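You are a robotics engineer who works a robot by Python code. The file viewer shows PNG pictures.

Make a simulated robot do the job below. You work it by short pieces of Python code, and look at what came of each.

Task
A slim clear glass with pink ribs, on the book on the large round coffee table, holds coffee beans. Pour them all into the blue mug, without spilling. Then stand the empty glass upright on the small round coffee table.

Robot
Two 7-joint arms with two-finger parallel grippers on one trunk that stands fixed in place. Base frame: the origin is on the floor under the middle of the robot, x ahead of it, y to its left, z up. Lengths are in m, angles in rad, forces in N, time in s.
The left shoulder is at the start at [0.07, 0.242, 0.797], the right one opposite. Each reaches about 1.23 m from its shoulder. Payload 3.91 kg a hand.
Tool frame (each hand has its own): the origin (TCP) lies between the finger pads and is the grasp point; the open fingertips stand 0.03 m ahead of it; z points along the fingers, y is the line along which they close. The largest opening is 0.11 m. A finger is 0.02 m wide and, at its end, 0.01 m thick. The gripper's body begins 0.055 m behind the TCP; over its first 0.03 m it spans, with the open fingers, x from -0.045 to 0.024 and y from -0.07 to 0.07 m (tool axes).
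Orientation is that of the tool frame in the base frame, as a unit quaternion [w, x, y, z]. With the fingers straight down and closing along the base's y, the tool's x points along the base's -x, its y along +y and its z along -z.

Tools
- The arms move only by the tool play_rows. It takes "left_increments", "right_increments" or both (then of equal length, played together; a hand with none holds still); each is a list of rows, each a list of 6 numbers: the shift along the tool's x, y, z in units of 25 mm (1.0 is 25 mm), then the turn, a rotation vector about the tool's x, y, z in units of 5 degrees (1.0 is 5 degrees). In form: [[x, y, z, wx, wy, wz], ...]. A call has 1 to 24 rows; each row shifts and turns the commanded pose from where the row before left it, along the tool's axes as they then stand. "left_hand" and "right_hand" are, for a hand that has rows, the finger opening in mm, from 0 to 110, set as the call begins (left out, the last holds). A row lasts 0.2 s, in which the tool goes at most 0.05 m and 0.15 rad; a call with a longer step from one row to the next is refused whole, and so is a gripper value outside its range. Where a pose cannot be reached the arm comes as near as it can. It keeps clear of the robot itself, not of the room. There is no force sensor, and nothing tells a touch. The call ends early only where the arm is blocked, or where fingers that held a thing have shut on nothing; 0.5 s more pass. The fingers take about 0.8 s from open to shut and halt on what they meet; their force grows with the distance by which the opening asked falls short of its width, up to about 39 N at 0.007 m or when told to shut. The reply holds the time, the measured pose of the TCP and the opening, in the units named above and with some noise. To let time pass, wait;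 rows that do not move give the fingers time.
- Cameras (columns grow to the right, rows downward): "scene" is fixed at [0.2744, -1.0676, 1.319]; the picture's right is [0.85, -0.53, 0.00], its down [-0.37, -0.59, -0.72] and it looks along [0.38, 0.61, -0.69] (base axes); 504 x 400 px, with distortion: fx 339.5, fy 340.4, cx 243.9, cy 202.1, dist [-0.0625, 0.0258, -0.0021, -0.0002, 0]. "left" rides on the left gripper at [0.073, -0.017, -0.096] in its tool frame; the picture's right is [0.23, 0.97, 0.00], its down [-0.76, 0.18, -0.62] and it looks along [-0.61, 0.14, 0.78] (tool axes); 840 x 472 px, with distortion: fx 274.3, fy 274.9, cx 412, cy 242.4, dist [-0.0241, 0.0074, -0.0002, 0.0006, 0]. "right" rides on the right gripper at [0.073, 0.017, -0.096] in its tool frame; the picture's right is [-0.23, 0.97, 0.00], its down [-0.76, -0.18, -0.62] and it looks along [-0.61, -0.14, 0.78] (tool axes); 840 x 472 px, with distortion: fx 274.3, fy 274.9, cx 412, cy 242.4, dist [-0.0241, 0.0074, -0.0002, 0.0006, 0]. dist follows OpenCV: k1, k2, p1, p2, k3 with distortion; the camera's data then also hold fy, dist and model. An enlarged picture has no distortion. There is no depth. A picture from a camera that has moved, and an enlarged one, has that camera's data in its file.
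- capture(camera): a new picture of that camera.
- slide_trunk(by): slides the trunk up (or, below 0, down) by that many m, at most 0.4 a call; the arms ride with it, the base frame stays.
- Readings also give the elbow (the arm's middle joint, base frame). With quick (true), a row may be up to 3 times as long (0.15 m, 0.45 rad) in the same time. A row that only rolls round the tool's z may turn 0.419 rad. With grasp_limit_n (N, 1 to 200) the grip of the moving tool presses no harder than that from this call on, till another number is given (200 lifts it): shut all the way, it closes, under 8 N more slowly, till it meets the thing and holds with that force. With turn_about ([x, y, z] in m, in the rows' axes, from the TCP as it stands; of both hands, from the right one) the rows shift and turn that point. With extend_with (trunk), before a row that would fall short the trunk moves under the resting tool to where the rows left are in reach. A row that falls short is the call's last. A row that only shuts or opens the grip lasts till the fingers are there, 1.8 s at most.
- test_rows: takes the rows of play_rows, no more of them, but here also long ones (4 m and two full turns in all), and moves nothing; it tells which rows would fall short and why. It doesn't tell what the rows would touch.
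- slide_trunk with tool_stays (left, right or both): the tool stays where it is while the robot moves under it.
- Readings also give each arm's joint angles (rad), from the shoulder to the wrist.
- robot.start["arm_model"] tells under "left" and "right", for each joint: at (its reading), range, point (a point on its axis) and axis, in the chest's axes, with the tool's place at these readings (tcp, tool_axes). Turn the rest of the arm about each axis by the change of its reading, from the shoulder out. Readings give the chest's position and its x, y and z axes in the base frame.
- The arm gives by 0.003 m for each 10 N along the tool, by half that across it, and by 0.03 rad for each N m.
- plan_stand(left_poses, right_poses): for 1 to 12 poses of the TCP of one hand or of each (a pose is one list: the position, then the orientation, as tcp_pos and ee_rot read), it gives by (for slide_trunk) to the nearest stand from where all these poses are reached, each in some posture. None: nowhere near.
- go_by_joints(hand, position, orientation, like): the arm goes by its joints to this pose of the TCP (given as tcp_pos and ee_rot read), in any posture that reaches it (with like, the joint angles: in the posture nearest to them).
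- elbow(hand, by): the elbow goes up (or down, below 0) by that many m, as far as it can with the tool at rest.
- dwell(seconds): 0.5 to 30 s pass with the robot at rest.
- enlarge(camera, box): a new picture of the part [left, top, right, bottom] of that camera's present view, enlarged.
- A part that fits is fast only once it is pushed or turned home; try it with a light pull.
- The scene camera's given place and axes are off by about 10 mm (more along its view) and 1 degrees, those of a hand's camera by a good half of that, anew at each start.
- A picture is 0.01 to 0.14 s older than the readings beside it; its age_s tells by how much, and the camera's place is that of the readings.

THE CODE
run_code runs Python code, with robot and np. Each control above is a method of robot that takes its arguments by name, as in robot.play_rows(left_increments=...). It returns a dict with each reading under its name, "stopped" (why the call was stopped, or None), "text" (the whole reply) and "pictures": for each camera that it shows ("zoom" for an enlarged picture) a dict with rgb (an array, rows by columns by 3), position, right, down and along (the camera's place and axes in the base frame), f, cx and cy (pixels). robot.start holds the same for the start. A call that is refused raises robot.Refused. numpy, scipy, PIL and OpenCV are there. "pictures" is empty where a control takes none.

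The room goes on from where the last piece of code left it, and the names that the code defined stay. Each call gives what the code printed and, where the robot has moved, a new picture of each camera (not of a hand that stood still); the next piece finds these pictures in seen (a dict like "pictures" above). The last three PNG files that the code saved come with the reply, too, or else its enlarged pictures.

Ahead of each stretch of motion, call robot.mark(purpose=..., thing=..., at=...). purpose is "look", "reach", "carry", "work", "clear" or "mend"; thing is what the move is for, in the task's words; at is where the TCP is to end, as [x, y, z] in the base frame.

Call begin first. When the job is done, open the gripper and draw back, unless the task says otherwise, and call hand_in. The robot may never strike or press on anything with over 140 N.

Request:
begin()

```text
The code runs in /workdir/runs/start0.
time_s: 0.0
left_tcp_pos: [0.7728, -0.1144, 0.9373]
left_ee_rot: [-0.001, -0.001, 1.0, 0.001]
left_finger_gap: 0.11
left_joint angles: [1.756, 0.187, -1.185, 1.398, 1.686, -2.007, 1.272]
left_elbow: [0.5953, 0.3118, 0.9112]
right_tcp_pos: [0.4744, -0.5689, 0.9833]
right_ee_rot: [0.0, 0.0, 1.0, 0.0]
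right_finger_gap: 0.1099
right_joint angles: [0.393, 2.065, 0.038, 1.983, 2.183, -1.77, 0.386]
right_elbow: [0.005, -0.7186, 1.05]
trunk travel left (down, up): [-0.242, 0.698]
chest position: [0.0058, -0.0039, 0.8044]
chest axes: [[1.0, 0.0002, -0.0074], [-0.0002, 1.0, 0.0043], [0.0074, -0.0043, 1.0]]
at 0 s; pictures: scene, right, left
```

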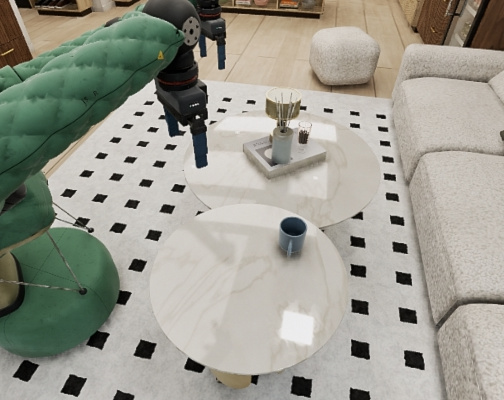

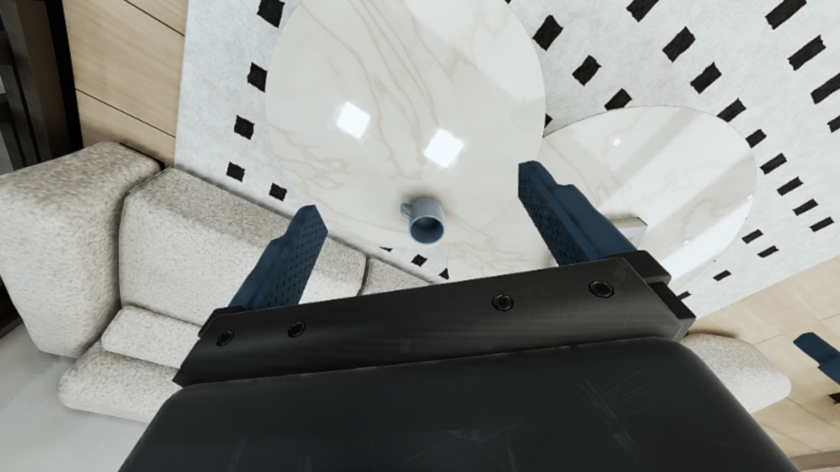

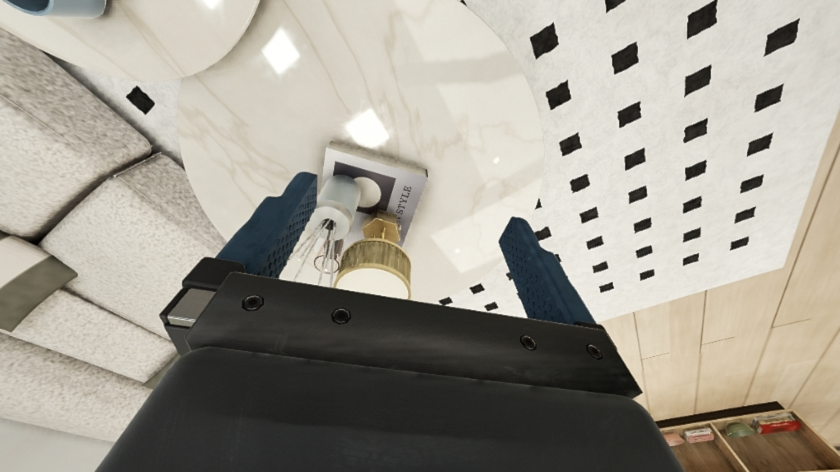

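```python
import json
from PIL import Image
s=robot.start
print(s.keys())
print(json.dumps(s['arm_model'],default=lambda o:np.array(o).tolist()))
for k,p in s['pictures'].items():
    print(k,{a:b for a,b in p.items() if a!='rgb'})
z1=robot.enlarge(camera='scene',box=[235,80,335,180])['pictures']['zoom']
z2=robot.enlarge(camera='scene',box=[255,200,335,270])['pictures']['zoom']
z3=robot.enlarge(camera='left',box=[260,130,460,310])['pictures']['zoom']
for z in (z1,z2,z3): print({a:b for a,b in z.items() if a!='rgb'}, z['rgb'].shape)
```

```text
dict_keys(['stopped', 'text', 'time_s', 'left_tcp_pos', 'left_ee_rot', 'left_finger_gap', 'left_joint angles', 'left_elbow', 'right_tcp_pos', 'right_ee_rot', 'right_finger_gap', 'right_joint angles', 'right_elbow', 'trunk travel left (down, up)', 'chest position', 'chest axes', 'pictures', 'arm_model'])
{"left": {"at": [1.75528, 0.18658, -1.18525, 1.39818, 1.68564, -2.00643, 1.27269], "range": [[-1.15192, 2.96706], [-0.40143, 2.56563], [-2.56563, 2.56563], [0.03491, 2.51327], [-2.86234, 2.86234], [-2.00713, 2.00713], [-3.00197, 3.00197]], "point": [[0.0641, 0.1593, -0.0075], [0.0641, 0.2459, -0.0078], [0.2206, 0.2761, 0.0224], [0.5894, 0.3129, 0.1082], [0.6658, 0.1876, 0.1814], [0.7545, -0.1054, 0.328], [0.7552, -0.1058, 0.273]], "axis": [[0.0, -1.0, 0.0043], [-0.1908, 0.0042, 0.9816], [-0.9646, -0.1863, -0.1867], [0.2453, -0.3733, -0.8947], [-0.2613, 0.8633, -0.4318], [-0.9555, -0.2947, -0.0109], [-0.0136, 0.0073, 0.9999]], "slides": [false, false, false, false, false, false, false], "tcp": [0.7571, -0.1068, 0.138], "tool_axes": [[-0.9999, -0.001, -0.0136], [-0.0009, 1.0, -0.0073], [0.0136, -0.0073, -0.9999]]}, "right": {"at": [0.39252, 2.06542, 0.03787, 1.98269, 2.18271, -1.77029, 0.38554], "range": [[-1.15192, 2.96706], [-0.40143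, 2.56563], [-2.56563, 2.56563], [0.03491, 2.51327], [-2.86234, 2.86234], [-2.00713, 2.00713], [-3.00197, 3.00197]], "point": [[0.0641, -0.1525, -0.0061], [0.0641, -0.2391, -0.0058], [0.0341, -0.3816, 0.0658], [-0.0022, -0.7133, 0.2483], [0.1497, -0.6839, 0.3028], [0.4571, -0.5584, 0.3734], [0.4579, -0.5588, 0.3184]], "axis": [[0.0, -1.0, 0.0043], [-0.9211, -0.0016, -0.3894], [-0.1849, -0.8783, 0.441], [-0.3773, 0.4778, 0.7933], [0.9056, 0.3697, 0.208], [0.3754, -0.9268, 0.0126], [0.0141, -0.0079, -0.9999]], "slides": [false, false, false, false, false, false, false], "tcp": [0.4598, -0.5599, 0.1834], "tool_axes": [[-0.9999, 0.0005, -0.0141], [0.0007, 1.0, -0.0079], [0.0141, -0.0079, -0.9999]]}}
scene {'position': array([ 0.2744, -1.0676,  1.319 ]), 'right': array([ 0.8489, -0.5286,  0.    ]), 'down': array([-0.3659, -0.5876, -0.7217]), 'along': array([ 0.3815,  0.6126, -0.6922]), 'f': 339.5, 'cx': 243.9, 'cy': 202.1, 'fy': 340.4, 'dist': array([-0.0625,  0.0258, -0.0021, -0.0002,  0.    ]), 'model': 'radial', 'age_s': 0.068}
right {'position': array([ 0.4014, -0.5518,  1.0791]), 'right': array([ 2.280e-01,  9.737e-01, -1.000e-04]), 'down': array([ 0.7626, -0.1785,  0.6217]), 'along': array([ 0.6054, -0.1418, -0.7832]), 'f': 274.3, 'cx': 412.0, 'cy': 242.4, 'fy': 274.9, 'dist': array([-0.0241,  0.0074, -0.0002,  0.0006,  0.    ]), 'model': 'radial', 'age_s': 0.033}
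left {'position': array([ 0.6985, -0.1313,  1.0335]), 'right': array([-0.2291,  0.9734,  0.0029]), 'down': array([0.762 , 0.1776, 0.6228]), 'along': array([ 0.6057,  0.1449, -0.7824]), 'f': 274.3, 'cx': 412.0, 'cy': 242.4, 'fy': 274.9, 'dist': array([-0.0241,  0.0074, -0.0002,  0.0006,  0.    ]), 'model': 'radial', 'age_s': 0.022}
{'position': array([ 0.2744, -1.0676,  1.319 ]), 'right': array([ 0.8489, -0.5286,  0.    ]), 'down': array([-0.3659, -0.5876, -0.7217]), 'along': array([ 0.3815,  0.6126, -0.6922]), 'f': 1331.9, 'cx': 88.7, 'cy': 482.0, 'age_s': 0.068} (396, 504, 3)
{'position': array([ 0.2744, -1.0676,  1.319 ]), 'right': array([ 0.8489, -0.5286,  0.    ]), 'down': array([-0.3659, -0.5876, -0.7217]), 'along': array([ 0.3815,  0.6126, -0.6922]), 'f': 1907.9, 'cx': -37.3, 'cy': 11.5, 'age_s': 0.068} (396, 504, 3)
{'position': array([ 0.6985, -0.1313,  1.0335]), 'right': array([-0.2291,  0.9734,  0.0029]), 'down': array([0.762 , 0.1776, 0.6228]), 'along': array([ 0.6057,  0.1449, -0.7824]), 'f': 717.4, 'cx': 557.8, 'cy': 296.4, 'age_s': 0.022} (475, 840, 3)
at 0 s; pictures: 002_zoom.png, 003_zoom.png, 004_zoom.png
```

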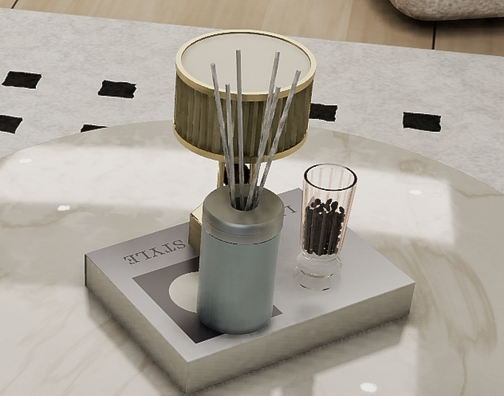

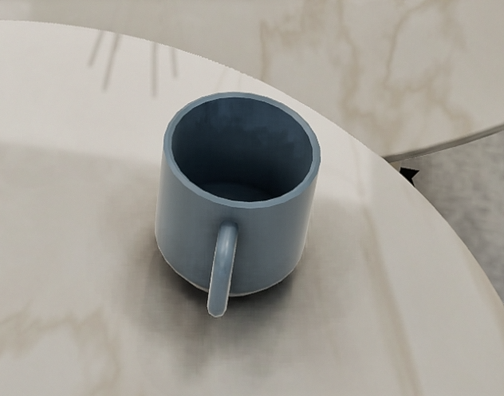

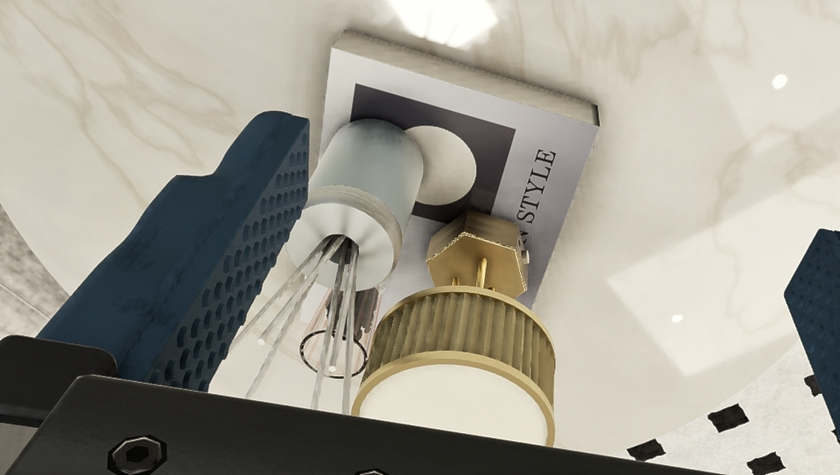

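```python
import cv2
from scipy.spatial.transform import Rotation as Rot
def ray(p,u,v):
    if 'dist' in p:
        K=np.array([[p['f'],0,p['cx']],[0,p.get('fy',p['f']),p['cy']],[0,0,1.]])
        x,y=cv2.undistortPoints(np.array([[[u,v]]],float),K,np.array(p['dist'],float))[0,0]
    else:
        x,y=(u-p['cx'])/p['f'],(v-p['cy'])/p['f']
    d=np.array(p['along'])+x*np.array(p['right'])+y*np.array(p['down'])
    return np.array(p['position'],float),d/np.linalg.norm(d)
def proj(p,P):
    P=np.atleast_2d(P)-p['position']
    z=P@p['along']; x=P@p['right']/z; y=P@p['down']/z
    if 'dist' in p:
        k1,k2,p1,p2,k3=p['dist']; r2=x*x+y*y; f=1+k1*r2+k2*r2*r2
        x,y=x*f+2*p1*x*y+p2*(r2+2*x*x),y*f+p1*(r2+2*y*y)+2*p2*x*y
    return np.stack([p['cx']+p['f']*x,p['cy']+p.get('fy',p['f'])*y],1)
def tri(*rs):
    A=np.zeros((3,3));b=np.zeros(3)
    for o,d in rs:
        M=np.eye(3)-np.outer(d,d);A+=M;b+=M@o
    P=np.linalg.solve(A,b)
    return P.round(4),[round(float(np.linalg.norm(np.cross(P-o,d))),4) for o,d in rs]
def atz(r,z):
    o,d=r; return o+d*(z-o[2])/d[2]
z4=robot.enlarge(camera='scene',box=[284,113,326,151])['pictures']['zoom']
z5=robot.enlarge(camera='left',box=[285,220,385,290])['pictures']['zoom']
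z6=robot.enlarge(camera='right',box=[380,185,470,255])['pictures']['zoom']
print('rim',tri(ray(z1,330,177),ray(z3,333,353)))
print('book corner near',tri(ray(z1,187,362),ray(z3,331,47)))
print('book corner left',tri(ray(z1,85,254),ray(z3,600,126)))
print('book bottom left',tri(ray(z1,86,285),ray(z3,598,106)))
print('diff top',tri(ray(z1,244,203),ray(z3,340,248)))
print('lamp top',tri(ray(z1,246,62),ray(z3,453,425)))
```

```text
rim (array([ 1.0946, -0.2101,  0.6297]), [0.0068, 0.0068])
book corner near (array([ 0.9089, -0.2478,  0.5   ]), [0.0096, 0.0096])
book corner left (array([ 0.9228, -0.0373,  0.5006]), [0.0108, 0.0108])
book bottom left (array([ 0.9246, -0.0363,  0.4581]), [0.0107, 0.0107])
diff top (array([ 0.9917, -0.2081,  0.633 ]), [0.0077, 0.0077])
lamp top (array([ 1.0514, -0.1151,  0.7211]), [0.0053, 0.0053])
at 0 s; pictures: 005_zoom.png, 006_zoom.png, 007_zoom.png
```

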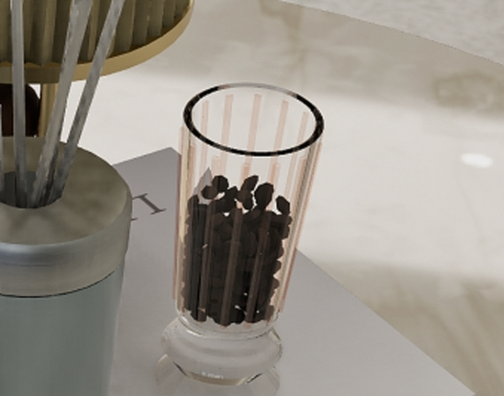

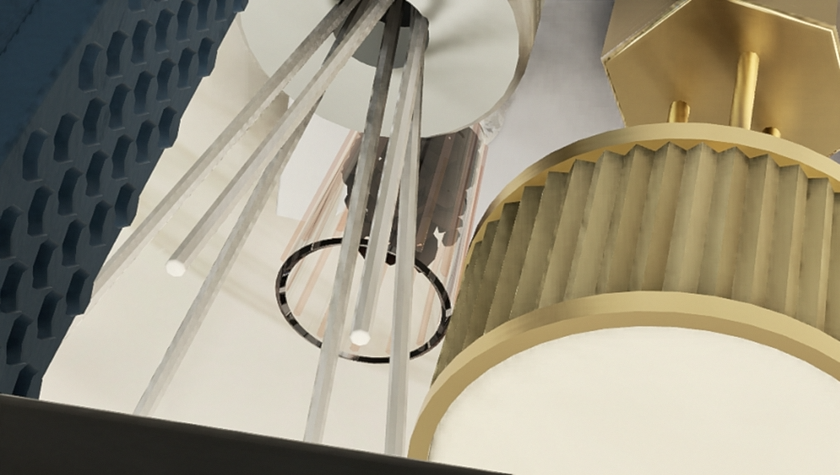

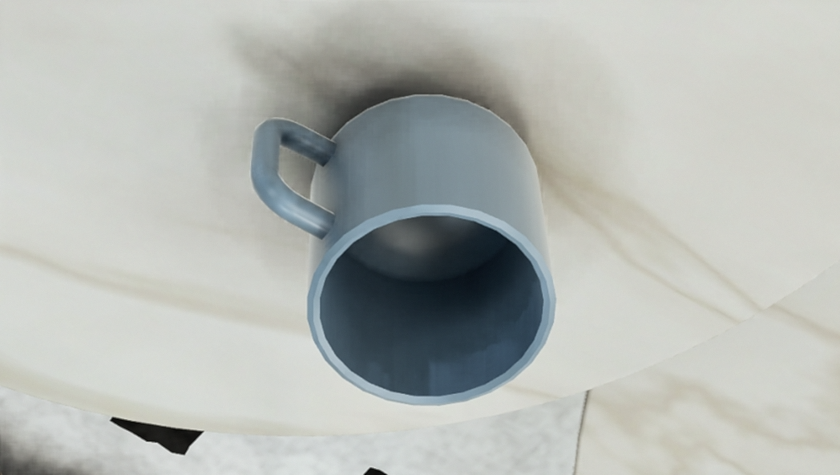

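```python
for z in (z4,z5,z6): print({a:b for a,b in z.items() if a in('f','cx','cy')}, z['rgb'].shape)
print('mug rim',tri(ray(z2,242,149),ray(z6,432,304)))
print('glass rim',tri(ray(z4,254,119),ray(z5,364,301)))
am=s['arm_model']['right']
P=np.array(am['point']);A=np.array(am['axis']);q0=np.array(am['at']);rng=np.array(am['range'])
def fk(q,m=am):
    P=np.array(m['point']);A=np.array(m['axis']);q0=np.array(m['at'])
    R=np.eye(3);t=np.zeros(3);pts=[]
    for i in range(7):
        pts.append(R@P[i]+t)
        Ri=Rot.from_rotvec(A[i]/np.linalg.norm(A[i])*(q[i]-q0[i])).as_matrix()
        t=R@(P[i]-Ri@P[i])+t;R=R@Ri
    return R@np.array(m['tcp'])+t,R@np.array(m['tool_axes']).T,np.array(pts)
for e in (0.035,0.1,0.2,0.3,0.4,0.5,0.6,0.8):
    q=q0.copy();q[3]=e;p,R,pts=fk(q);print(e,np.linalg.norm(pts[5]-pts[1]))
C=np.array(s['chest axes']).T;c=np.array(s['chest position'])
print(C@fk(q0)[0]+c, s['right_tcp_pos'], C@fk(q0)[2][1]+c)
za=robot.enlarge(camera='scene',box=[140,80,400,286])['pictures']['zoom']
zb=robot.enlarge(camera='left',box=[0,0,300,170])['pictures']['zoom']
zc=robot.enlarge(camera='right',box=[500,60,840,300])['pictures']['zoom']
```

```text
{'f': 3505.8, 'cx': -382.5, 'cy': 922.3} (396, 504, 3)
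{'f': 1852.6, 'cx': 942.7, 'cy': 151.7} (475, 840, 3)
{'f': 1859.3, 'cx': 331.8, 'cy': 388.9} (475, 840, 3)
mug rim (array([ 0.7328, -0.5985,  0.6127]), [0.0029, 0.0029])
glass rim (array([ 1.0958, -0.2096,  0.6294]), [0.0069, 0.0069])
0.035 1.0411448702274233
0.1 1.0424199058618957
0.2 1.0422349877780788
0.3 1.0394491530860643
0.4 1.0340693982576785
0.5 1.0261092352769305
0.6 1.0155886597118546
0.8 0.9869783734575102
[ 0.46706914 -0.56449666  0.98198991] [0.4744, -0.5689, 0.9833] [ 0.0699049  -0.24296224  0.79709753]
at 0 s; pictures: 008_zoom.png, 009_zoom.png, 010_zoom.png
```

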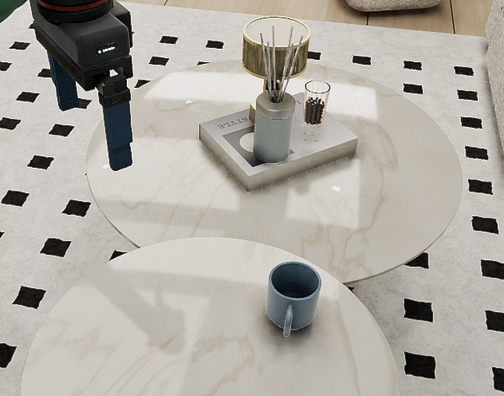

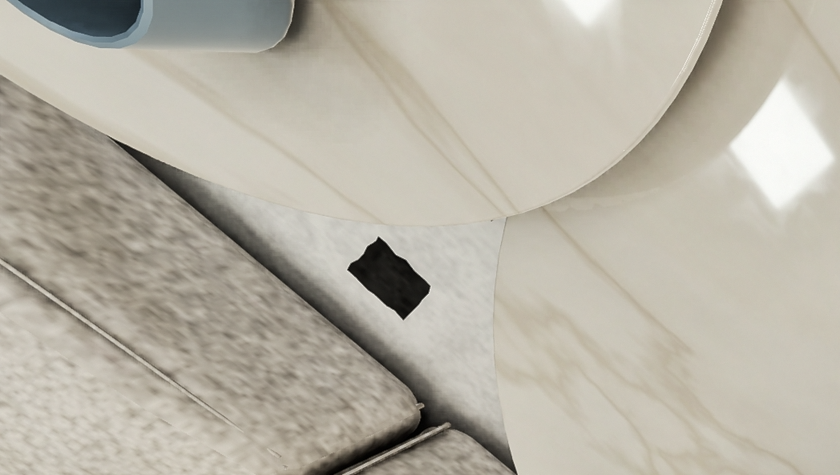

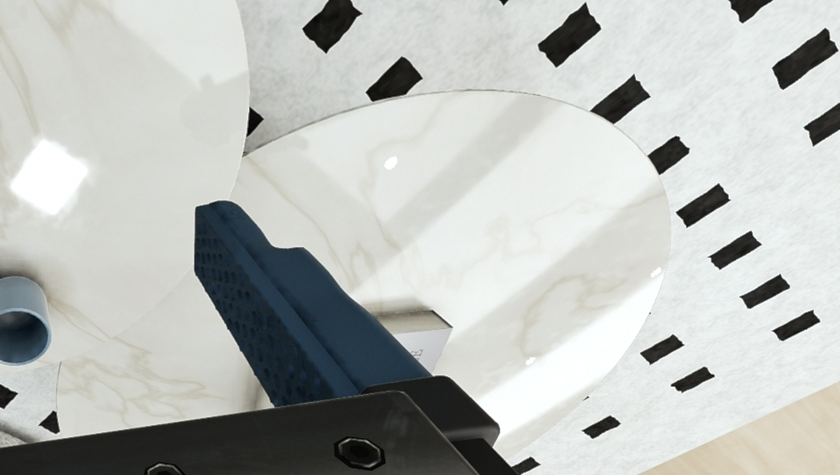

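```python
from scipy import ndimage as ndi
from scipy.optimize import least_squares
pics=s['pictures']
def blobs(p,thr=70):
    g=p['rgb'].astype(float).mean(2)
    m=g<110
    lab,n=ndi.label(m);out=[]
    for i,sl in enumerate(ndi.find_objects(lab)):
        mm=lab==i+1;a=mm.sum()
        if a<20 or a>1500: continue
        if sl[0].start<2 or sl[1].start<2 or sl[0].stop>g.shape[0]-2 or sl[1].stop>g.shape[1]-2: continue
        ring=ndi.binary_dilation(mm,iterations=4)&~ndi.binary_dilation(mm,iterations=2)
        if g[ring].min()<130 or np.median(g[mm])>60: continue
        v,u=np.nonzero(mm)
        W=np.array([atz(ray(p,uu,vv),0.01) for uu,vv in [(u.mean(),v.mean()),(u.mean()+1,v.mean()),(u.mean(),v.mean()+1)]])
        ar=np.linalg.norm(np.cross(W[1]-W[0],W[2]-W[0]))*a
        out.append((u.mean(),v.mean(),W[0,0],W[0,1],ar*1e4))
    return np.array(out)
B={k:blobs(p) for k,p in pics.items()}
img=np.full((900,900,3),255,np.uint8)
col={'scene':(255,0,0),'left':(0,160,0),'right':(0,0,255)}
for k in B:
    print(k,len(B[k]),np.sort(B[k][:,4]).round(0))
    for b in B[k]:
        cv2.circle(img,(int(450-b[3]*300),int(750-b[2]*300)),int(np.sqrt(b[4])),col[k],1)
Image.fromarray(img).save('floor.png')
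```

```text
scene 48 [24. 27. 33. 34. 34. 36. 38. 38. 38. 39. 39. 39. 40. 40. 40. 41. 41. 41.
 41. 41. 42. 42. 42. 42. 42. 43. 43. 43. 43. 43. 44. 44. 44. 44. 45. 45.
 45. 45. 45. 45. 46. 46. 46. 46. 46. 46. 47. 91.]
right 22 [ 7. 25. 28. 36. 36. 37. 37. 37. 37. 37. 38. 38. 38. 40. 40. 41. 42. 42.
 42. 43. 43. 44.]
left 30 [ 7. 38. 38. 39. 39. 39. 39. 40. 40. 40. 41. 41. 41. 41. 41. 42. 42. 42.
 43. 43. 43. 43. 43. 43. 44. 44. 44. 44. 44. 45.]
at 0 s; pictures: floor.png
```

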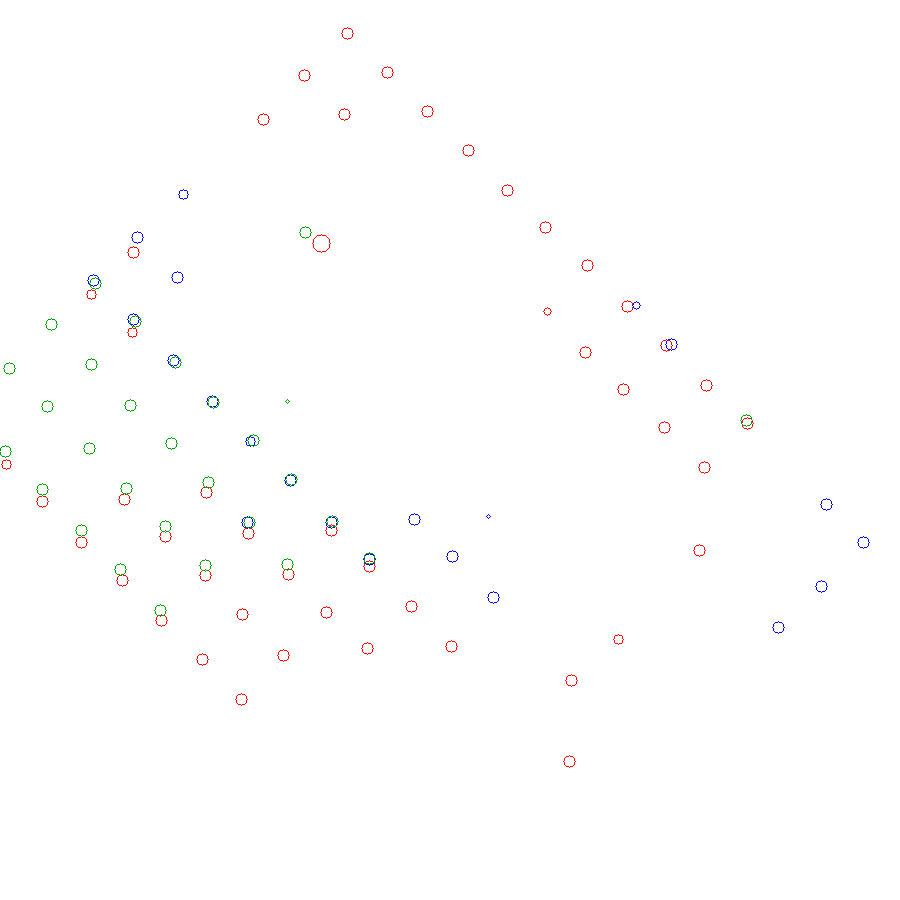

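```python
def adj(p,d):
    R=Rot.from_rotvec(d[3:]).as_matrix();q=dict(p)
    q['position']=p['position']+d[:3]
    for k in('right','down','along'): q[k]=R@p[k]
    return q
obs=[]
for k in B:
    for b in B[k]:
        if 33<b[4]<50: obs.append((k,b))
cl=[]
for k,b in obs:
    for c_ in cl:
        if np.linalg.norm(c_[0][1][2:4]-b[2:4])<0.07 and k not in [x[0] for x in c_]: c_.append((k,b));break
    else: cl.append([(k,b)])
cl=[c_ for c_ in cl if len(c_)>1];print(len(cl))
feats={'glass':[('scene',z4,254,119),('left',z5,364,301)],
'mug':[('scene',z2,242,149),('right',z6,432,304)],
'bk1':[('scene',z1,187,362),('left',z3,331,47)],
'bk2':[('scene',z1,85,254),('left',z3,600,126),('right',zc,453,328)],
'bk2b':[('scene',z1,86,285),('left',z3,598,106),('right',zc,433,311)],
'diff':[('scene',z1,244,203),('left',z3,340,248)]}
ci={'scene':0,'left':1,'right':2}
def tri0(rs):
    A=np.zeros((3,3));b=np.zeros(3)
    for o,d in rs:
        M=np.eye(3)-np.outer(d,d);A+=M;b+=M@o
    return np.linalg.solve(A,b)
def res(x):
    D=x[:18].reshape(3,6);zf=x[18];r=[]
    r+=list(D[0]/np.array([.008]*3+[.012]*3))+list(D[1]/np.array([.004]*3+[.007]*3))+list(D[2]/np.array([.004]*3+[.007]*3))+[(zf-0.01)/0.008]
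    pp={k:adj(pics[k],D[ci[k]]) for k in ci}
    for c_ in cl:
        W=np.mean([atz(ray(pp[k],b[0],b[1]),zf) for k,b in c_],0)
        for k,b in c_: r+=list((proj(pp[k],W)[0]-b[:2])/0.5)
    for n,f in feats.items():
        qq=[adj(p,D[ci[k]]) for k,p,u,v in f]
        W=tri0([ray(q,ff[2],ff[3]) for q,ff in zip(qq,f)])
        for q,ff in zip(qq,f): r+=list((proj(q,W)[0]-ff[2:])/(0.4*q['f']/300))
    return np.array(r)
o=least_squares(res,np.zeros(19),x_scale=0.01);D=o.x[:18].reshape(3,6);print(D.round(4),o.x[18],np.sqrt((o.fun**2).mean()))
S=lambda p:adj(p,D[0]);L=lambda p:adj(p,D[1]);Rr=lambda p:adj(p,D[2])
for n,f in feats.items(): print(n,tri(*[ray(adj(p,D[ci[k]]),u,v) for k,p,u,v in f]))
print('lamp',tri(ray(S(z1),246,62),ray(L(z3),453,425)))
```

```text
21
[[ 0.0042 -0.0036  0.0046 -0.0027  0.0009 -0.0144]
 [-0.0024 -0.0034  0.0023 -0.0049  0.0012 -0.001 ]
 [ 0.0013  0.0043 -0.002  -0.0088 -0.0024  0.0039]] 0.0041043708880491355 0.39901739437297046
glass (array([ 1.1139, -0.2192,  0.6203]), [0.0001, 0.0001])
mug (array([ 0.7523, -0.5987,  0.5948]), [0.0007, 0.0007])
bk1 (array([ 0.9178, -0.2586,  0.4962]), [0.0007, 0.0007])
bk2 (array([ 0.9346, -0.045 ,  0.4951]), [0.0007, 0.0004, 0.001])
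bk2b (array([ 0.9359, -0.0444,  0.4532]), [0.0006, 0.0004, 0.0009])
diff (array([ 1.0056, -0.2179,  0.6259]), [0.0001, 0.0001])
lamp (array([ 1.0736, -0.12  ,  0.7102]), [0.0014, 0.0014])
at 0 s; pictures: none, as the robot has not moved
```

```python
def circ(p,pts,z):
    W=np.array([atz(ray(p,u,v),z) for u,v in pts])[:,:2]
    o=least_squares(lambda x:np.linalg.norm(W-x[:2],axis=1)-x[2],[*W.mean(0),0.03]);return o.x.round(4),np.abs(o.fun).max().round(4)
print('glass',circ(S(z4),[(183,117),(325,122),(254,83),(254,156)],0.6203),circ(L(z5),[(275,289),(453,312),(345,238),(380,363)],0.6203))
print('mug outer',circ(Rr(z6),[(307,305),(556,303),(432,204),(432,405)],0.5948),circ(S(z2),[(163,145),(321,153),(240,92),(243,208)],0.5948))
print('mug inner',circ(Rr(z6),[(320,305),(543,303),(432,215),(432,396)],0.5948))
print('diff',circ(S(z1),[(203,207),(284,209),(244,186),(244,229)],0.6259))
print('lamp',circ(S(z1),[(176,62),(316,64),(246,30),(246,96)],0.7102))
print('book', [atz(ray(S(z1),u,v),0.4955).round(3) for u,v in [(187,362),(85,254),(415,282),(299,188)]])
# vertical extents
def zline(p,u,v,xy):
    o,d=ray(p,u,v);t=(np.array(xy)-o[:2])@d[:2]/(d[:2]@d[:2]);return (o+t*d).round(4)
for nm,u,v in [('foot c',220,365),('bulge L',162,340),('bulge R',281,347),('cup bottom L',176,305),('cup bottom R',278,313),('beans L',187,200),('beans R',294,205),('mid L',176,220),('mid R',302,230),('rib top L',178,130),('rib top R',323,142)]:
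    print(nm,zline(S(z4),u,v,(1.1139,-0.2192)))
# tables
def tabfit(sets,x0):
    def f(x):
        r=[]
        for p,pts in sets:
            for u,v in pts: r.append(np.linalg.norm(atz(ray(p,u,v),x[2])[:2]-x[:2])-x[3])
        return r
    o=least_squares(f,x0);return o.x.round(4),np.abs(o.fun).max().round(4)
print('small',tabfit([(S(pics['scene']),[(150,290),(346,290),(250,374),(245,203.5)]),(S(z2),[(0,20),(200,54),(385,160),(503,305)]),(L(zb),[(0,75),(110,141),(300,211),(420,226),(505,217),(640,141),(723,0)]),(Rr(zc),[(237,0),(249,90),(243,155)]),(Rr(z6),[(0,387),(200,432),(590,389)]),(Rr(pics['right']),[(265,100),(302,0)])],[0.6,-0.6,0.5,0.25]))
print('large',tabfit([(S(za),[(86,170),(464,185),(140,247),(400,264)]),(L(zb),[(506,218),(494,320),(517,474)]),(Rr(zc),[(245,155),(480,90),(671,230),(590,110)]),(L(pics['left']),[(545,140),(462,0)])],[1,-0.1,0.45,0.4]))
print('mug bottom',atz(ray(Rr(z6),425,95),0.51),atz(ray(Rr(z6),425,95),0.50))
zd=robot.enlarge(camera='scene',box=[258,84,318,136])['pictures']['zoom']
print('tips', tri(ray(S(z1),278,87),ray(L(z5),176,268)),tri(ray(S(z1),228,85),ray(L(z5),176,268)),tri(ray(S(z1),228,85),ray(L(z5),360,337)),tri(ray(S(z1),213,64),ray(L(z5),360,337)))
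```

```text
glass (array([ 1.1137, -0.2193,  0.0266]), np.float64(0.0002)) (array([ 1.1146, -0.2191,  0.0264]), np.float64(0.0003))
mug outer (array([ 0.7532, -0.5993,  0.0399]), np.float64(0.0)) (array([ 0.7534, -0.598 ,  0.0401]), np.float64(0.0002))
mug inner (array([ 0.7533, -0.5993,  0.0359]), np.float64(0.0001))
diff (array([ 1.0009, -0.2232,  0.0384]), np.float64(0.0004))
lamp (array([ 1.0762, -0.1178,  0.0694]), np.float64(0.0005))
book [array([ 0.918, -0.258,  0.496]), array([ 0.933, -0.046,  0.496]), array([ 1.2  , -0.279,  0.496]), array([ 1.215, -0.067,  0.496])]
foot c [ 1.1143 -0.2196  0.5079]
bulge L [ 1.0967 -0.203   0.5168]
bulge R [ 1.1302 -0.2358  0.5201]
cup bottom L [ 1.0994 -0.2055  0.5339]
cup bottom R [ 1.128  -0.2335  0.5356]
beans L [ 1.0986 -0.2047  0.5821]
beans R [ 1.1278 -0.2332  0.5851]
mid L [ 1.0962 -0.2026  0.5727]
mid R [ 1.1309 -0.2365  0.5746]
rib top L [ 1.0935 -0.2002  0.6124]
rib top R [ 1.1326 -0.2384  0.6139]
small (array([ 0.5926, -0.6104,  0.511 ,  0.2791]), np.float64(0.0064))
large (array([ 1.0513, -0.1647,  0.4521,  0.4169]), np.float64(0.0023))
mug bottom [ 0.72421457 -0.59297629  0.51      ] [ 0.72988309 -0.59377892  0.5       ]
tips (array([ 1.0062, -0.2375,  0.7444]), [0.0124, 0.0124]) (array([ 0.9682, -0.2263,  0.7636]), [0.0009, 0.0009]) (array([ 0.9964, -0.1939,  0.7437]), [0.0032, 0.0032]) (array([ 0.9782, -0.1901,  0.765 ]), [0.0004, 0.0004])
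at 0 s; pictures: 011_zoom.png
```

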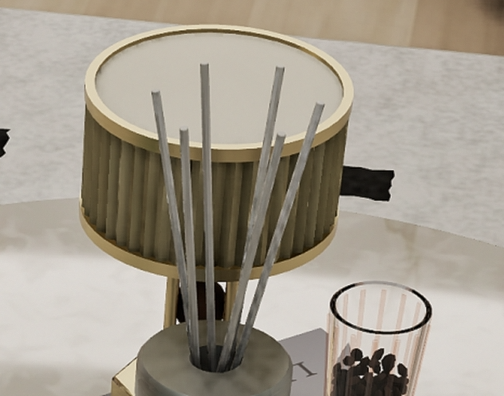

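```python
ze=robot.enlarge(camera='scene',box=[110,0,260,175])['pictures']['zoom']
def Rtool(psi,phi):
    psi,phi=np.radians([psi,phi])
    z=np.array([np.cos(phi)*np.cos(psi),np.cos(phi)*np.sin(psi),-np.sin(phi)])
    x=np.array([np.sin(phi)*np.cos(psi),np.sin(phi)*np.sin(psi),np.cos(phi)])
    return np.stack([x,np.cross(z,x),z],1)
def quat(R):
    q=Rot.from_matrix(R).as_quat();return [float(q[3]),*map(float,q[:3])]
def Rq(q): return Rot.from_quat([*q[1:],q[0]]).as_matrix()
G=np.array([1.114,-0.2192,0.563])
for psi in (74,78,82,86):
  for phi in (15,22):
    R=Rtool(psi,phi);p=G-0.008*R[:,2]
    r=robot.plan_stand(right_poses=[[*map(float,p),*quat(R)],[*map(float,p-0.1*R[:,2]),*quat(R)]])
    print(psi,phi,r['text'], np.linalg.norm(p-0.19*R[:,2]-[0.07,-0.243,0.797]))
```

```text
74 15 by: None 1.0206155310193283
74 22 by: None 1.017689815505758
78 15 by: None 1.0337058077834271
78 22 by: None 1.0302939427926123
82 15 by: None 1.0468463178183827
82 22 by: None 1.042951855944276
86 15 by: None 1.0599723652236486
86 22 by: None 1.0556010625623247
at 0 s; pictures: scene, 012_zoom.png
```

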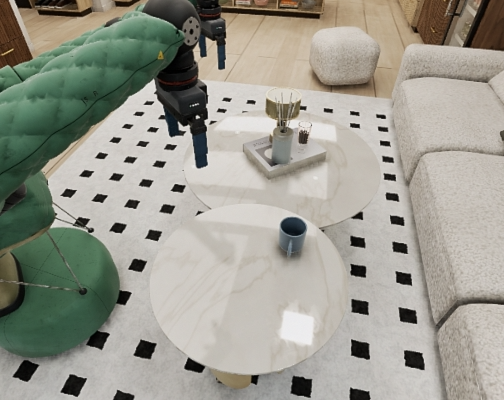

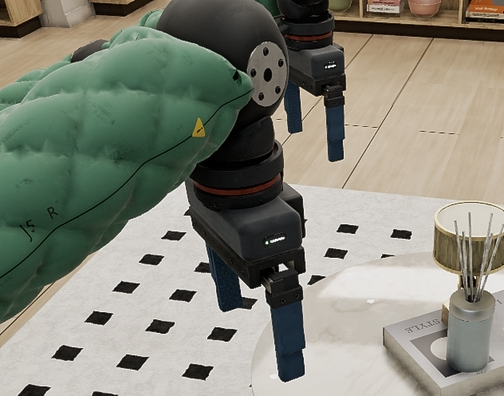

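```python
for psi in (50,60,66,70,74,78):
  out=[]
  for phi in (0,15,30):
    R=Rtool(psi,phi);p=G-0.008*R[:,2]
    r=robot.plan_stand(right_poses=[[*map(float,p),*quat(R)]])
    out.append(r['text'])
  print(psi,out)
def rows_from(poses,p0,R0):
    rows=[]
    for p,R in poses:
        rows.append([*map(float,R0.T@(p-p0)/0.025),*map(float,np.degrees(Rot.from_matrix(R0.T@R).as_rotvec())/5)])
        p0,R0=p,R
    return rows
p0=np.array(s['right_tcp_pos']);R0=Rq(s['right_ee_rot'])
R=Rtool(76,15);p=G-0.008*R[:,2]
r=robot.test_rows(right_increments=rows_from([(p-0.1*R[:,2],R),(p,R)],p0,R0));print(r['text'])
def ik(p,R,qi,dz=0,w=0.002):
    def f(q):
        pp,RR,_=fk(q)
        return np.r_[C@pp+c+[0,0,dz]-p,0.3*Rot.from_matrix(R.T@C@RR).as_rotvec(),w*(q-qi)]
    o=least_squares(f,np.clip(qi,rng[:,0]+1e-3,rng[:,1]-1e-3),bounds=(rng[:,0],rng[:,1]))
    return o.x,np.linalg.norm(o.fun[:6])
from scipy.spatial.transform import Slerp
sl=Slerp([0,1],Rot.from_matrix([R0,R]));q=q0.copy()
for t in np.linspace(0,1,11):
    q,e=ik(p0+(p-0.1*R[:,2]-p0)*t,sl(t).as_matrix(),q,-0.1*t);print(q.round(2),round(e,4),(C@fk(q)[2][3]+c).round(2))
q,e=ik(p,R,q,-0.1);print(q.round(2),e)
```

```text
50 ['by: -0.2', 'by: -0.1', 'by: -0.1']
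60 ['by: -0.2', 'by: -0.1', 'by: -0.1']
66 ['by: -0.1', 'by: -0.1', 'by: -0.1']
70 ['by: -0.2', 'by: None', 'by: None']
74 ['by: None', 'by: None', 'by: None']
78 ['by: None', 'by: None', 'by: None']
right hand would fall short: row 1, 2 (row 1: joint 1, 5 at its end (1 is at the shoulder); short by 0.261 m and 0.716 rad; another posture of the arm reaches the last pose; with extend_with the robot looks for a place from which the rows are in reach)
[ 0.37  2.07  0.05  1.96  2.18 -1.77  0.37] 0.0 [ 0.01 -0.72  1.05]
[ 0.12  2.13  0.13  1.88  2.32 -1.67  0.49] 0.0 [ 0.07 -0.7   1.09]
[-0.09  2.19  0.2   1.78  2.48 -1.58  0.59] 0.0 [ 0.14 -0.68  1.11]
[-0.29  2.24  0.26  1.67  2.64 -1.52  0.67] 0.0 [ 0.2  -0.66  1.12]
[-0.47  2.3   0.32  1.56  2.8  -1.47  0.74] 0.0 [ 0.27 -0.64  1.11]
[-0.69  2.27  0.52  1.44  2.86 -1.45  0.9 ] 0.0 [ 0.33 -0.64  1.06]
[-0.95  2.25  0.81  1.31  2.86 -1.43  1.09] 0.0 [ 0.38 -0.65  0.98]
[-1.15  2.27  1.02  1.2   2.86 -1.37  1.25] 0.0104 [ 0.42 -0.64  0.93]
[-1.15  2.31  0.99  1.21  2.86 -1.18  1.42] 0.0655 [ 0.43 -0.62  0.94]
[-1.15  2.35  0.96  1.23  2.86 -0.97  1.62] 0.116 [ 0.45 -0.61  0.94]
[-1.15  2.4   0.93  1.24  2.86 -0.75  1.85] 0.161 [ 0.46 -0.58  0.95]
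[-1.15  2.52  0.89  1.26  2.86 -0.6   1.92] 0.17692737151379012
at 0 s; pictures: scene
```

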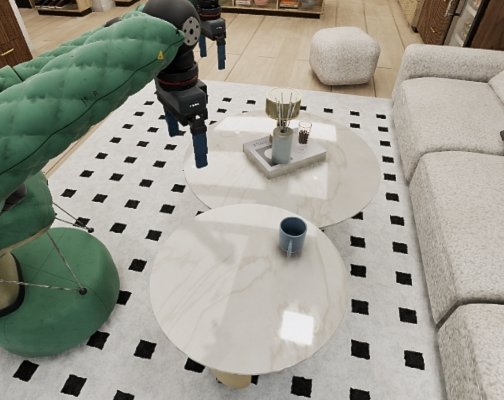

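```python
rs=np.random.RandomState(0);sols=[]
R=Rtool(77,15);p=G-0.008*R[:,2]
for i in range(120):
    qi=rs.uniform(rng[:,0],rng[:,1]);q,e=ik(p,R,qi,-0.12,w=0.0005)
    if e<5e-4: sols.append(q)
sols=np.array(sols);sols=sols[np.argsort(sols[:,0])]
for q in sols: print(q.round(2),(C@fk(q)[2][3]+c+[0,0,-0.12]).round(2),np.abs(q-q0).max().round(2))
```

```text
[ 1.22  0.16  0.04  0.6   1.32 -1.57  1.83] [ 0.58 -0.33  0.53] 1.91
[ 1.22  0.19 -0.06  0.6  -1.72  1.54 -1.31] [ 0.58 -0.34  0.53] 3.91
[ 1.22  0.2  -0.11  0.6  -1.68  1.52 -1.3 ] [ 0.58 -0.35  0.53] 3.86
[ 1.22  0.2  -0.12  0.6  -1.67  1.52 -1.3 ] [ 0.58 -0.35  0.53] 3.85
[ 1.22  0.21 -0.16  0.6   1.51 -1.51  1.84] [ 0.58 -0.35  0.53] 1.85
[ 1.22  0.12  0.16  0.6   1.2  -1.6   1.82] [ 0.59 -0.31  0.53] 1.94
[ 1.23  0.1   0.22  0.6   1.14 -1.62  1.81] [ 0.59 -0.31  0.53] 1.96
[ 1.23  0.08  0.3   0.6  -2.09  1.64 -1.34] [ 0.59 -0.3   0.53] 4.27
[ 1.24  0.07  0.34  0.6  -2.12  1.65 -1.35] [ 0.59 -0.29  0.53] 4.31
[ 1.24  0.27 -0.35  0.6   1.69 -1.45  1.84] [ 0.58 -0.37  0.54] 1.8
[ 1.24  0.28 -0.39  0.6   1.74 -1.43  1.83] [ 0.58 -0.38  0.54] 1.79
[ 1.24  0.29 -0.42  0.6  -1.38  1.43 -1.31] [ 0.58 -0.38  0.54] 3.56
[ 1.24  0.29 -0.43  0.6   1.77 -1.42  1.83] [ 0.58 -0.38  0.54] 1.78
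[ 1.25  0.29 -0.43  0.6   1.78 -1.42  1.83] [ 0.58 -0.38  0.54] 1.78
[ 1.25  0.03  0.49  0.6   0.86 -1.7   1.76] [ 0.59 -0.28  0.54] 2.04
[ 1.26  0.31 -0.51  0.6   1.85 -1.4   1.83] [ 0.58 -0.39  0.55] 1.76
[ 1.26  0.02  0.52  0.6   0.83 -1.7   1.76] [ 0.59 -0.27  0.54] 2.05
[ 1.26  0.32 -0.55  0.6  -1.25  1.39 -1.32] [ 0.57 -0.39  0.55] 3.44
[ 1.26  0.32 -0.55  0.6   1.89 -1.39  1.82] [ 0.57 -0.39  0.55] 1.75
[ 1.27  0.    0.59  0.6  -2.38  1.72 -1.4 ] [ 0.6  -0.27  0.55] 4.56
[ 1.27  0.33 -0.61  0.6  -1.2   1.37 -1.32] [ 0.57 -0.4   0.55] 3.38
[ 1.27 -0.    0.62  0.6  -2.41  1.72 -1.41] [ 0.6  -0.26  0.55] 4.59
[ 1.28  0.34 -0.65  0.6  -1.15  1.36 -1.33] [ 0.57 -0.4   0.56] 3.33
[ 1.28  0.35 -0.67  0.6   2.01 -1.35  1.81] [ 0.57 -0.4   0.56] 1.72
[ 1.29  0.35 -0.7   0.6   2.03 -1.35  1.81] [ 0.57 -0.41  0.56] 1.71
[ 1.3   0.36 -0.74  0.6  -1.07  1.33 -1.34] [ 0.57 -0.41  0.56] 3.25
[ 1.3   0.36 -0.75  0.6  -1.06  1.33 -1.34] [ 0.57 -0.41  0.56] 3.24
[ 1.3   0.37 -0.77  0.6  -1.04  1.33 -1.35] [ 0.57 -0.41  0.57] 3.22
[ 1.3   0.37 -0.78  0.6   2.12 -1.32  1.79] [ 0.57 -0.41  0.57] 1.7
[ 1.31 -0.05  0.83  0.6   0.52 -1.76  1.68] [ 0.6  -0.24  0.56] 2.11
[ 1.32 -0.06  0.87  0.6   0.47 -1.77  1.67] [ 0.6  -0.24  0.57] 2.12
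[ 1.33  0.39 -0.9   0.6   2.23 -1.29  1.77] [ 0.57 -0.42  0.58] 1.68
[ 1.34  0.4  -0.94  0.6  -0.87  1.29 -1.38] [ 0.57 -0.42  0.58] 3.06
[ 1.34 -0.07  0.94  0.6  -2.75  1.78 -1.5 ] [ 0.6  -0.23  0.57] 4.93
[ 1.35  0.4  -0.97  0.6  -0.85  1.28 -1.38] [ 0.57 -0.43  0.58] 3.05
[ 1.35  0.4  -0.98  0.6  -0.84  1.28 -1.38] [ 0.57 -0.43  0.58] 3.05
[ 1.39  0.42 -1.14  0.6  -0.68  1.25 -1.42] [ 0.57 -0.43  0.6 ] 3.02
[ 1.39  0.42 -1.15  0.6  -0.67  1.24 -1.42] [ 0.57 -0.43  0.6 ] 3.01
[ 1.39  0.43 -1.16  0.6   2.48 -1.24  1.72] [ 0.57 -0.44  0.6 ] 1.64
[ 1.4   0.43 -1.18  0.6  -0.65  1.24 -1.43] [ 0.57 -0.44  0.6 ] 3.01
[ 1.4   0.43 -1.18  0.6   2.5  -1.24  1.71] [ 0.57 -0.44  0.6 ] 1.64
[ 1.4   0.43 -1.19  0.6  -0.64  1.24 -1.43] [ 0.57 -0.44  0.61] 3.01
[ 1.42  0.43 -1.24  0.6  -0.59  1.23 -1.44] [ 0.57 -0.44  0.61] 3.0
[ 1.42  0.43 -1.25  0.6  -0.58  1.23 -1.45] [ 0.57 -0.44  0.61] 3.0
[ 1.42  0.43 -1.26  0.6  -0.57  1.23 -1.45] [ 0.57 -0.44  0.61] 3.0
[ 1.43 -0.12  1.31  0.6   0.02 -1.8   1.53] [ 0.61 -0.22  0.61] 2.18
[ 1.45 -0.12  1.36  0.6  -0.04 -1.8   1.52] [ 0.61 -0.21  0.62] 2.22
[ 1.46  0.44 -1.4   0.6  -0.43  1.21 -1.48] [ 0.57 -0.44  0.63] 2.98
[ 1.48  0.45 -1.48  0.6   2.79 -1.2   1.63] [ 0.57 -0.44  0.64] 1.62
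[ 1.49  0.45 -1.49  0.6  -0.34  1.2  -1.51] [ 0.57 -0.44  0.64] 2.97
[ 1.49  0.45 -1.51  0.6   2.82 -1.2   1.63] [ 0.57 -0.44  0.64] 1.62
[ 1.49  0.45 -1.52  0.6  -0.32  1.2  -1.52] [ 0.57 -0.44  0.64] 2.97
[ 1.5   0.45 -1.55  0.6   2.86 -1.19  1.61] [ 0.57 -0.44  0.64] 1.62
[ 1.5   0.45 -1.56  0.6   2.86 -1.19  1.61] [ 0.57 -0.44  0.64] 1.62
[ 1.5   0.45 -1.56  0.6  -0.28  1.19 -1.53] [ 0.57 -0.44  0.64] 2.96
[ 1.5   0.45 -1.56  0.6   2.86 -1.19  1.61] [ 0.57 -0.44  0.64] 1.62
[ 1.5   0.45 -1.56  0.6   2.86 -1.19  1.61] [ 0.57 -0.44  0.64] 1.62
[ 1.51  0.45 -1.57  0.6  -0.26  1.19 -1.53] [ 0.57 -0.44  0.65] 2.96
[ 1.51 -0.13  1.58  0.6  -0.27 -1.79  1.45] [ 0.61 -0.21  0.64] 2.45
[ 1.52 -0.12  1.6   0.6   2.86  1.79 -1.7 ] [ 0.61 -0.21  0.65] 3.56
[ 1.52  0.45 -1.6   0.6  -0.24  1.19 -1.54] [ 0.57 -0.44  0.65] 2.96
[ 1.52 -0.12  1.6   0.6  -0.29 -1.79  1.44] [ 0.61 -0.21  0.65] 2.47
[ 1.54  0.44 -1.69  0.6  -0.15  1.18 -1.57] [ 0.57 -0.44  0.66] 2.95
[ 1.57 -0.12  1.79  0.6  -0.48 -1.77  1.39] [ 0.61 -0.22  0.67] 2.66
[ 1.58 -0.12  1.82  0.6  -0.5  -1.76  1.38] [ 0.61 -0.22  0.67] 2.69
[ 1.59  0.44 -1.86  0.6   0.02  1.18 -1.62] [ 0.58 -0.44  0.68] 2.95
[ 1.63 -0.1   2.03  0.6   2.43  1.73 -1.82] [ 0.61 -0.22  0.69] 3.5
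[ 1.66  0.41 -2.12  0.6  -2.86 -1.19  1.44] [ 0.58 -0.43  0.7 ] 5.05
[ 1.66  0.41 -2.12  0.6  -2.86 -1.19  1.44] [ 0.58 -0.43  0.7 ] 5.05
[ 1.66  0.41 -2.12  0.6  -2.86 -1.19  1.44] [ 0.58 -0.43  0.7 ] 5.05
[ 1.66  0.41 -2.12  0.6  -2.86 -1.19  1.44] [ 0.58 -0.43  0.7 ] 5.05
[ 1.66  0.41 -2.12  0.6  -2.86 -1.19  1.44] [ 0.58 -0.43  0.7 ] 5.05
[ 1.66  0.41 -2.12  0.6  -2.86 -1.19  1.44] [ 0.58 -0.43  0.7 ] 5.05
[ 1.66  0.41 -2.14  0.6  -2.85 -1.19  1.44] [ 0.58 -0.43  0.7 ] 5.03
[ 1.66  0.41 -2.14  0.6   0.3   1.19 -1.7 ] [ 0.58 -0.43  0.7 ] 2.96
[ 1.67 -0.07  2.18  0.6  -0.87 -1.69  1.29] [ 0.61 -0.23  0.71] 3.05
[ 1.68  0.39 -2.22  0.6  -2.76 -1.2   1.41] [ 0.58 -0.42  0.71] 4.94
[ 1.69  0.39 -2.25  0.6   0.41  1.21 -1.74] [ 0.58 -0.42  0.71] 2.98
[ 1.73 -0.02  2.44  0.6   2.01  1.62 -1.89] [ 0.61 -0.25  0.73] 3.39
[ 1.74 -0.    2.52  0.6  -1.21 -1.6   1.24] [ 0.61 -0.26  0.74] 3.39
[ 1.75  0.32 -2.57  0.6   0.73  1.25 -1.82] [ 0.59 -0.4   0.74] 3.03
[ 1.75  0.01  2.57  0.6   1.89  1.59 -1.91] [ 0.61 -0.27  0.74] 3.36
[ 1.75  0.32 -2.57  0.6  -2.41 -1.25  1.32] [ 0.59 -0.4   0.74] 4.6
[ 1.75  0.32 -2.57  0.6  -2.41 -1.25  1.32] [ 0.59 -0.4   0.74] 4.6
[ 1.75  0.32 -2.57  0.6  -2.41 -1.25  1.32] [ 0.59 -0.4   0.74] 4.6
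[ 1.75  0.01  2.57  0.6  -1.25 -1.59  1.23] [ 0.61 -0.27  0.74] 3.44
[ 1.75  0.01  2.57  0.6  -1.25 -1.59  1.23] [ 0.61 -0.27  0.74] 3.44
at 0 s; pictures: none, as the robot has not moved
```

```python
UP=np.array([0,0,1.])
def rz(a): return Rot.from_rotvec(UP*np.radians(a)).as_matrix()
def hv(a): return np.array([np.cos(np.radians(a)),np.sin(np.radians(a)),0])
Rg=Rtool(77,18);pg=G-0.008*Rg[:,2]
rimW=np.array([1.114,-0.2192,0.6203]);M=np.array([0.7533,-0.599,0.595])
def pourpose(th,delta,yaw,lip,rimW=rimW,pg=pg,Rg=Rg,rr=0.0265):
    # glass first yawed by yaw, then tilted th toward heading delta; lip = lowest outer rim point
    T=Rot.from_rotvec(np.cross(UP,hv(delta))*np.radians(th)).as_matrix()
    Q=T@rz(yaw);rim=lip-T@hv(delta)*rr
    return rim+Q@(pg-rimW),Q@Rg
def track(q,poses,dz=0,n=6,show=True):
    pp,RR,_=fk(q);pp=C@pp+c+[0,0,dz];RR=C@RR
    for p,R in poses:
        sl=Slerp([0,1],Rot.from_matrix([RR,R]))
        for t in np.linspace(0,1,n+1)[1:]: q,e=ik(pp+(p-pp)*t,sl(t).as_matrix(),q,dz)
        pp,RR=p,R;pts=fk(q)[2]@C.T+c+[0,0,dz]
        if show: print(p.round(3),q.round(2),round(e,4),'elb',pts[3].round(2),'wr',pts[5].round(2))
    return q
pre=pg-0.115*Rg[:,2]+[0,0,0.015]
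for nm,qi,delta,yaws in (('A',[1.3,0.5,-1.1,0.6,2.5,-1.3,1.7],170,(0,-8,-16,-26)),('B',[1.5,0.45,-1.7,0.6,-0.15,1.2,-1.55],-60,(-45,-38,-30,-22))):
    q,e=ik(pre,Rg,np.array(qi));print(nm,q.round(2),e)
    for t in np.linspace(0,1,7):
        pp,RR,pts=fk(q0+(q-q0)*t);print('   j',(C@pp+c).round(2),(C@pts[3]+c).round(2),(C@pts[5]+c).round(2))
    d=hv(delta)
    poses=[(pg,Rg),(pg+[-0.03,-0.12,0.06],Rg)]+[pourpose(th,delta,y,M-0.017*d+UP*h) for th,y,h in zip((40,70,95,125),yaws,(0.06,0.015,0.01,0.01))]
    poses+=[pourpose(40,delta,-30,M-0.05*d+UP*0.06),(np.array([0.66,-0.75,0.578]) if nm=='A' else np.array([0.63,-0.5,0.578]),Rtool(30,18))]
    track(q,poses)
print('handle',atz(ray(Rr(z6),265,180),0.575),atz(ray(Rr(z6),325,222),0.58),tri(ray(Rr(z6),325,222),ray(S(z2),228,230)))
print(r.keys())
```

```text
A [ 1.33  0.51 -1.13  0.56  2.45 -1.34  1.63] 4.091470711185625e-06
   j [ 0.47 -0.56  0.98] [ 0.01 -0.72  1.05] [ 0.47 -0.56  1.17]
   j [ 0.53 -0.67  0.93] [ 0.04 -0.77  0.92] [ 0.5  -0.74  1.1 ]
   j [ 0.62 -0.72  0.83] [ 0.11 -0.78  0.8 ] [ 0.58 -0.85  0.97]
   j [ 0.75 -0.71  0.73] [ 0.22 -0.76  0.71] [ 0.69 -0.86  0.83]
   j [ 0.88 -0.62  0.65] [ 0.34 -0.69  0.66] [ 0.83 -0.8   0.72]
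   j [ 1.   -0.49  0.61] [ 0.46 -0.6   0.66] [ 0.95 -0.67  0.66]
   j [ 1.09 -0.33  0.62] [ 0.55 -0.48  0.7 ] [ 1.05 -0.51  0.67]
[ 1.112 -0.227  0.565] [ 1.31  0.36 -1.15  0.47  2.43 -1.27  1.59] 0.0 elb [ 0.57 -0.4   0.68] wr [ 1.07 -0.4   0.62]
[ 1.082 -0.347  0.625] [ 1.33  0.54 -1.13  0.58  2.45 -1.35  1.64] 0.0 elb [ 0.54 -0.49  0.7 ] wr [ 1.04 -0.52  0.68]
[ 0.823 -0.619  0.63 ] [ 0.88  1.22 -0.84  1.28  2.69 -1.18  0.94] 0.0 elb [ 0.25 -0.74  0.68] wr [ 0.75 -0.79  0.67]
[ 0.828 -0.62   0.615] [ 0.61  1.15 -0.56  1.29  2.86 -1.08  0.35] 0.0 elb [ 0.23 -0.73  0.62] wr [ 0.73 -0.78  0.6 ]
[ 0.821 -0.618  0.634] [ 0.48  0.97 -0.24  1.26  2.86 -1.2   0.01] 0.0 elb [ 0.25 -0.68  0.54] wr [ 0.74 -0.78  0.57]
[ 0.8   -0.614  0.655] [ 0.54  0.78 -0.06  1.15  2.86 -1.55 -0.32] 0.0 elb [ 0.3  -0.62  0.48] wr [ 0.77 -0.77  0.55]
[ 0.853 -0.623  0.627] [ 0.49  1.13 -0.41  1.4   2.83 -0.74  0.97] 0.0 elb [ 0.22 -0.73  0.6 ] wr [ 0.72 -0.75  0.61]
[ 0.66  -0.75   0.578] [-0.76  1.31  0.66  1.67  2.53 -0.61  1.86] 0.0 elb [ 0.01 -0.77  0.69] wr [ 0.5  -0.84  0.64]
B [ 1.48  0.53 -1.7   0.56 -0.17  1.28 -1.65] 3.5030423730746194e-06
   j [ 0.47 -0.56  0.98] [ 0.01 -0.72  1.05] [ 0.47 -0.56  1.17]
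   j [ 0.62 -0.75  0.91] [ 0.04 -0.77  0.92] [ 0.51 -0.75  1.07]
   j [ 0.76 -0.88  0.81] [ 0.11 -0.78  0.8 ] [ 0.6  -0.85  0.9 ]
   j [ 0.9  -0.87  0.71] [ 0.22 -0.76  0.72] [ 0.72 -0.84  0.74]
   j [ 1.03 -0.73  0.66] [ 0.35 -0.69  0.68] [ 0.84 -0.75  0.64]
   j [ 1.1  -0.51  0.63] [ 0.46 -0.6   0.69] [ 0.96 -0.63  0.61]
   j [ 1.09 -0.33  0.62] [ 0.55 -0.48  0.75] [ 1.05 -0.51  0.67]
[ 1.112 -0.227  0.565] [ 1.43  0.38 -1.7   0.47 -0.16  1.21 -1.67] 0.0 elb [ 0.58 -0.41  0.72] wr [ 1.07 -0.4   0.62]
[ 1.082 -0.347  0.625] [ 1.49  0.56 -1.71  0.58 -0.17  1.29 -1.64] 0.0 elb [ 0.55 -0.5   0.76] wr [ 1.04 -0.52  0.68]
[ 0.711 -0.54   0.63 ] [ 1.56  1.58 -1.8   1.89 -0.09  0.43 -0.94] 0.0 elb [ 0.1  -0.78  0.79] wr [ 0.58 -0.67  0.67]
[ 0.708 -0.536  0.615] [ 1.49  1.53 -1.85  1.81  0.44  0.68 -1.  ] 0.0 elb [ 0.13 -0.78  0.78] wr [ 0.59 -0.68  0.61]
[ 0.712 -0.542  0.634] [ 1.44  1.5  -1.85  1.78  0.81  0.87 -0.95] 0.0 elb [ 0.14 -0.78  0.78] wr [ 0.59 -0.68  0.58]
[ 0.723 -0.56   0.656] [ 1.4   1.48 -1.85  1.83  1.25  0.98 -0.85] 0.0 elb [ 0.15 -0.78  0.77] wr [ 0.58 -0.65  0.56]
[ 0.695 -0.513  0.629] [ 1.51  1.54 -1.81  1.85  0.2   0.66 -1.31] 0.0 elb [ 0.12 -0.78  0.79] wr [ 0.58 -0.67  0.64]
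[ 0.63  -0.5    0.578] [ 1.37  1.69 -1.73  2.16 -0.24  0.02 -1.53] 0.0 elb [ 0.04 -0.78  0.8 ] wr [ 0.47 -0.59  0.64]
handle [ 0.70634248 -0.64325471  0.575     ] [ 0.72282344 -0.62746422  0.58      ] (array([ 0.7229, -0.6275,  0.5797]), [0.0001, 0.0001])
dict_keys(['stopped', 'text', 'right hand would fall short', 'pictures'])
at 0 s; pictures: none, as the robot has not moved
```

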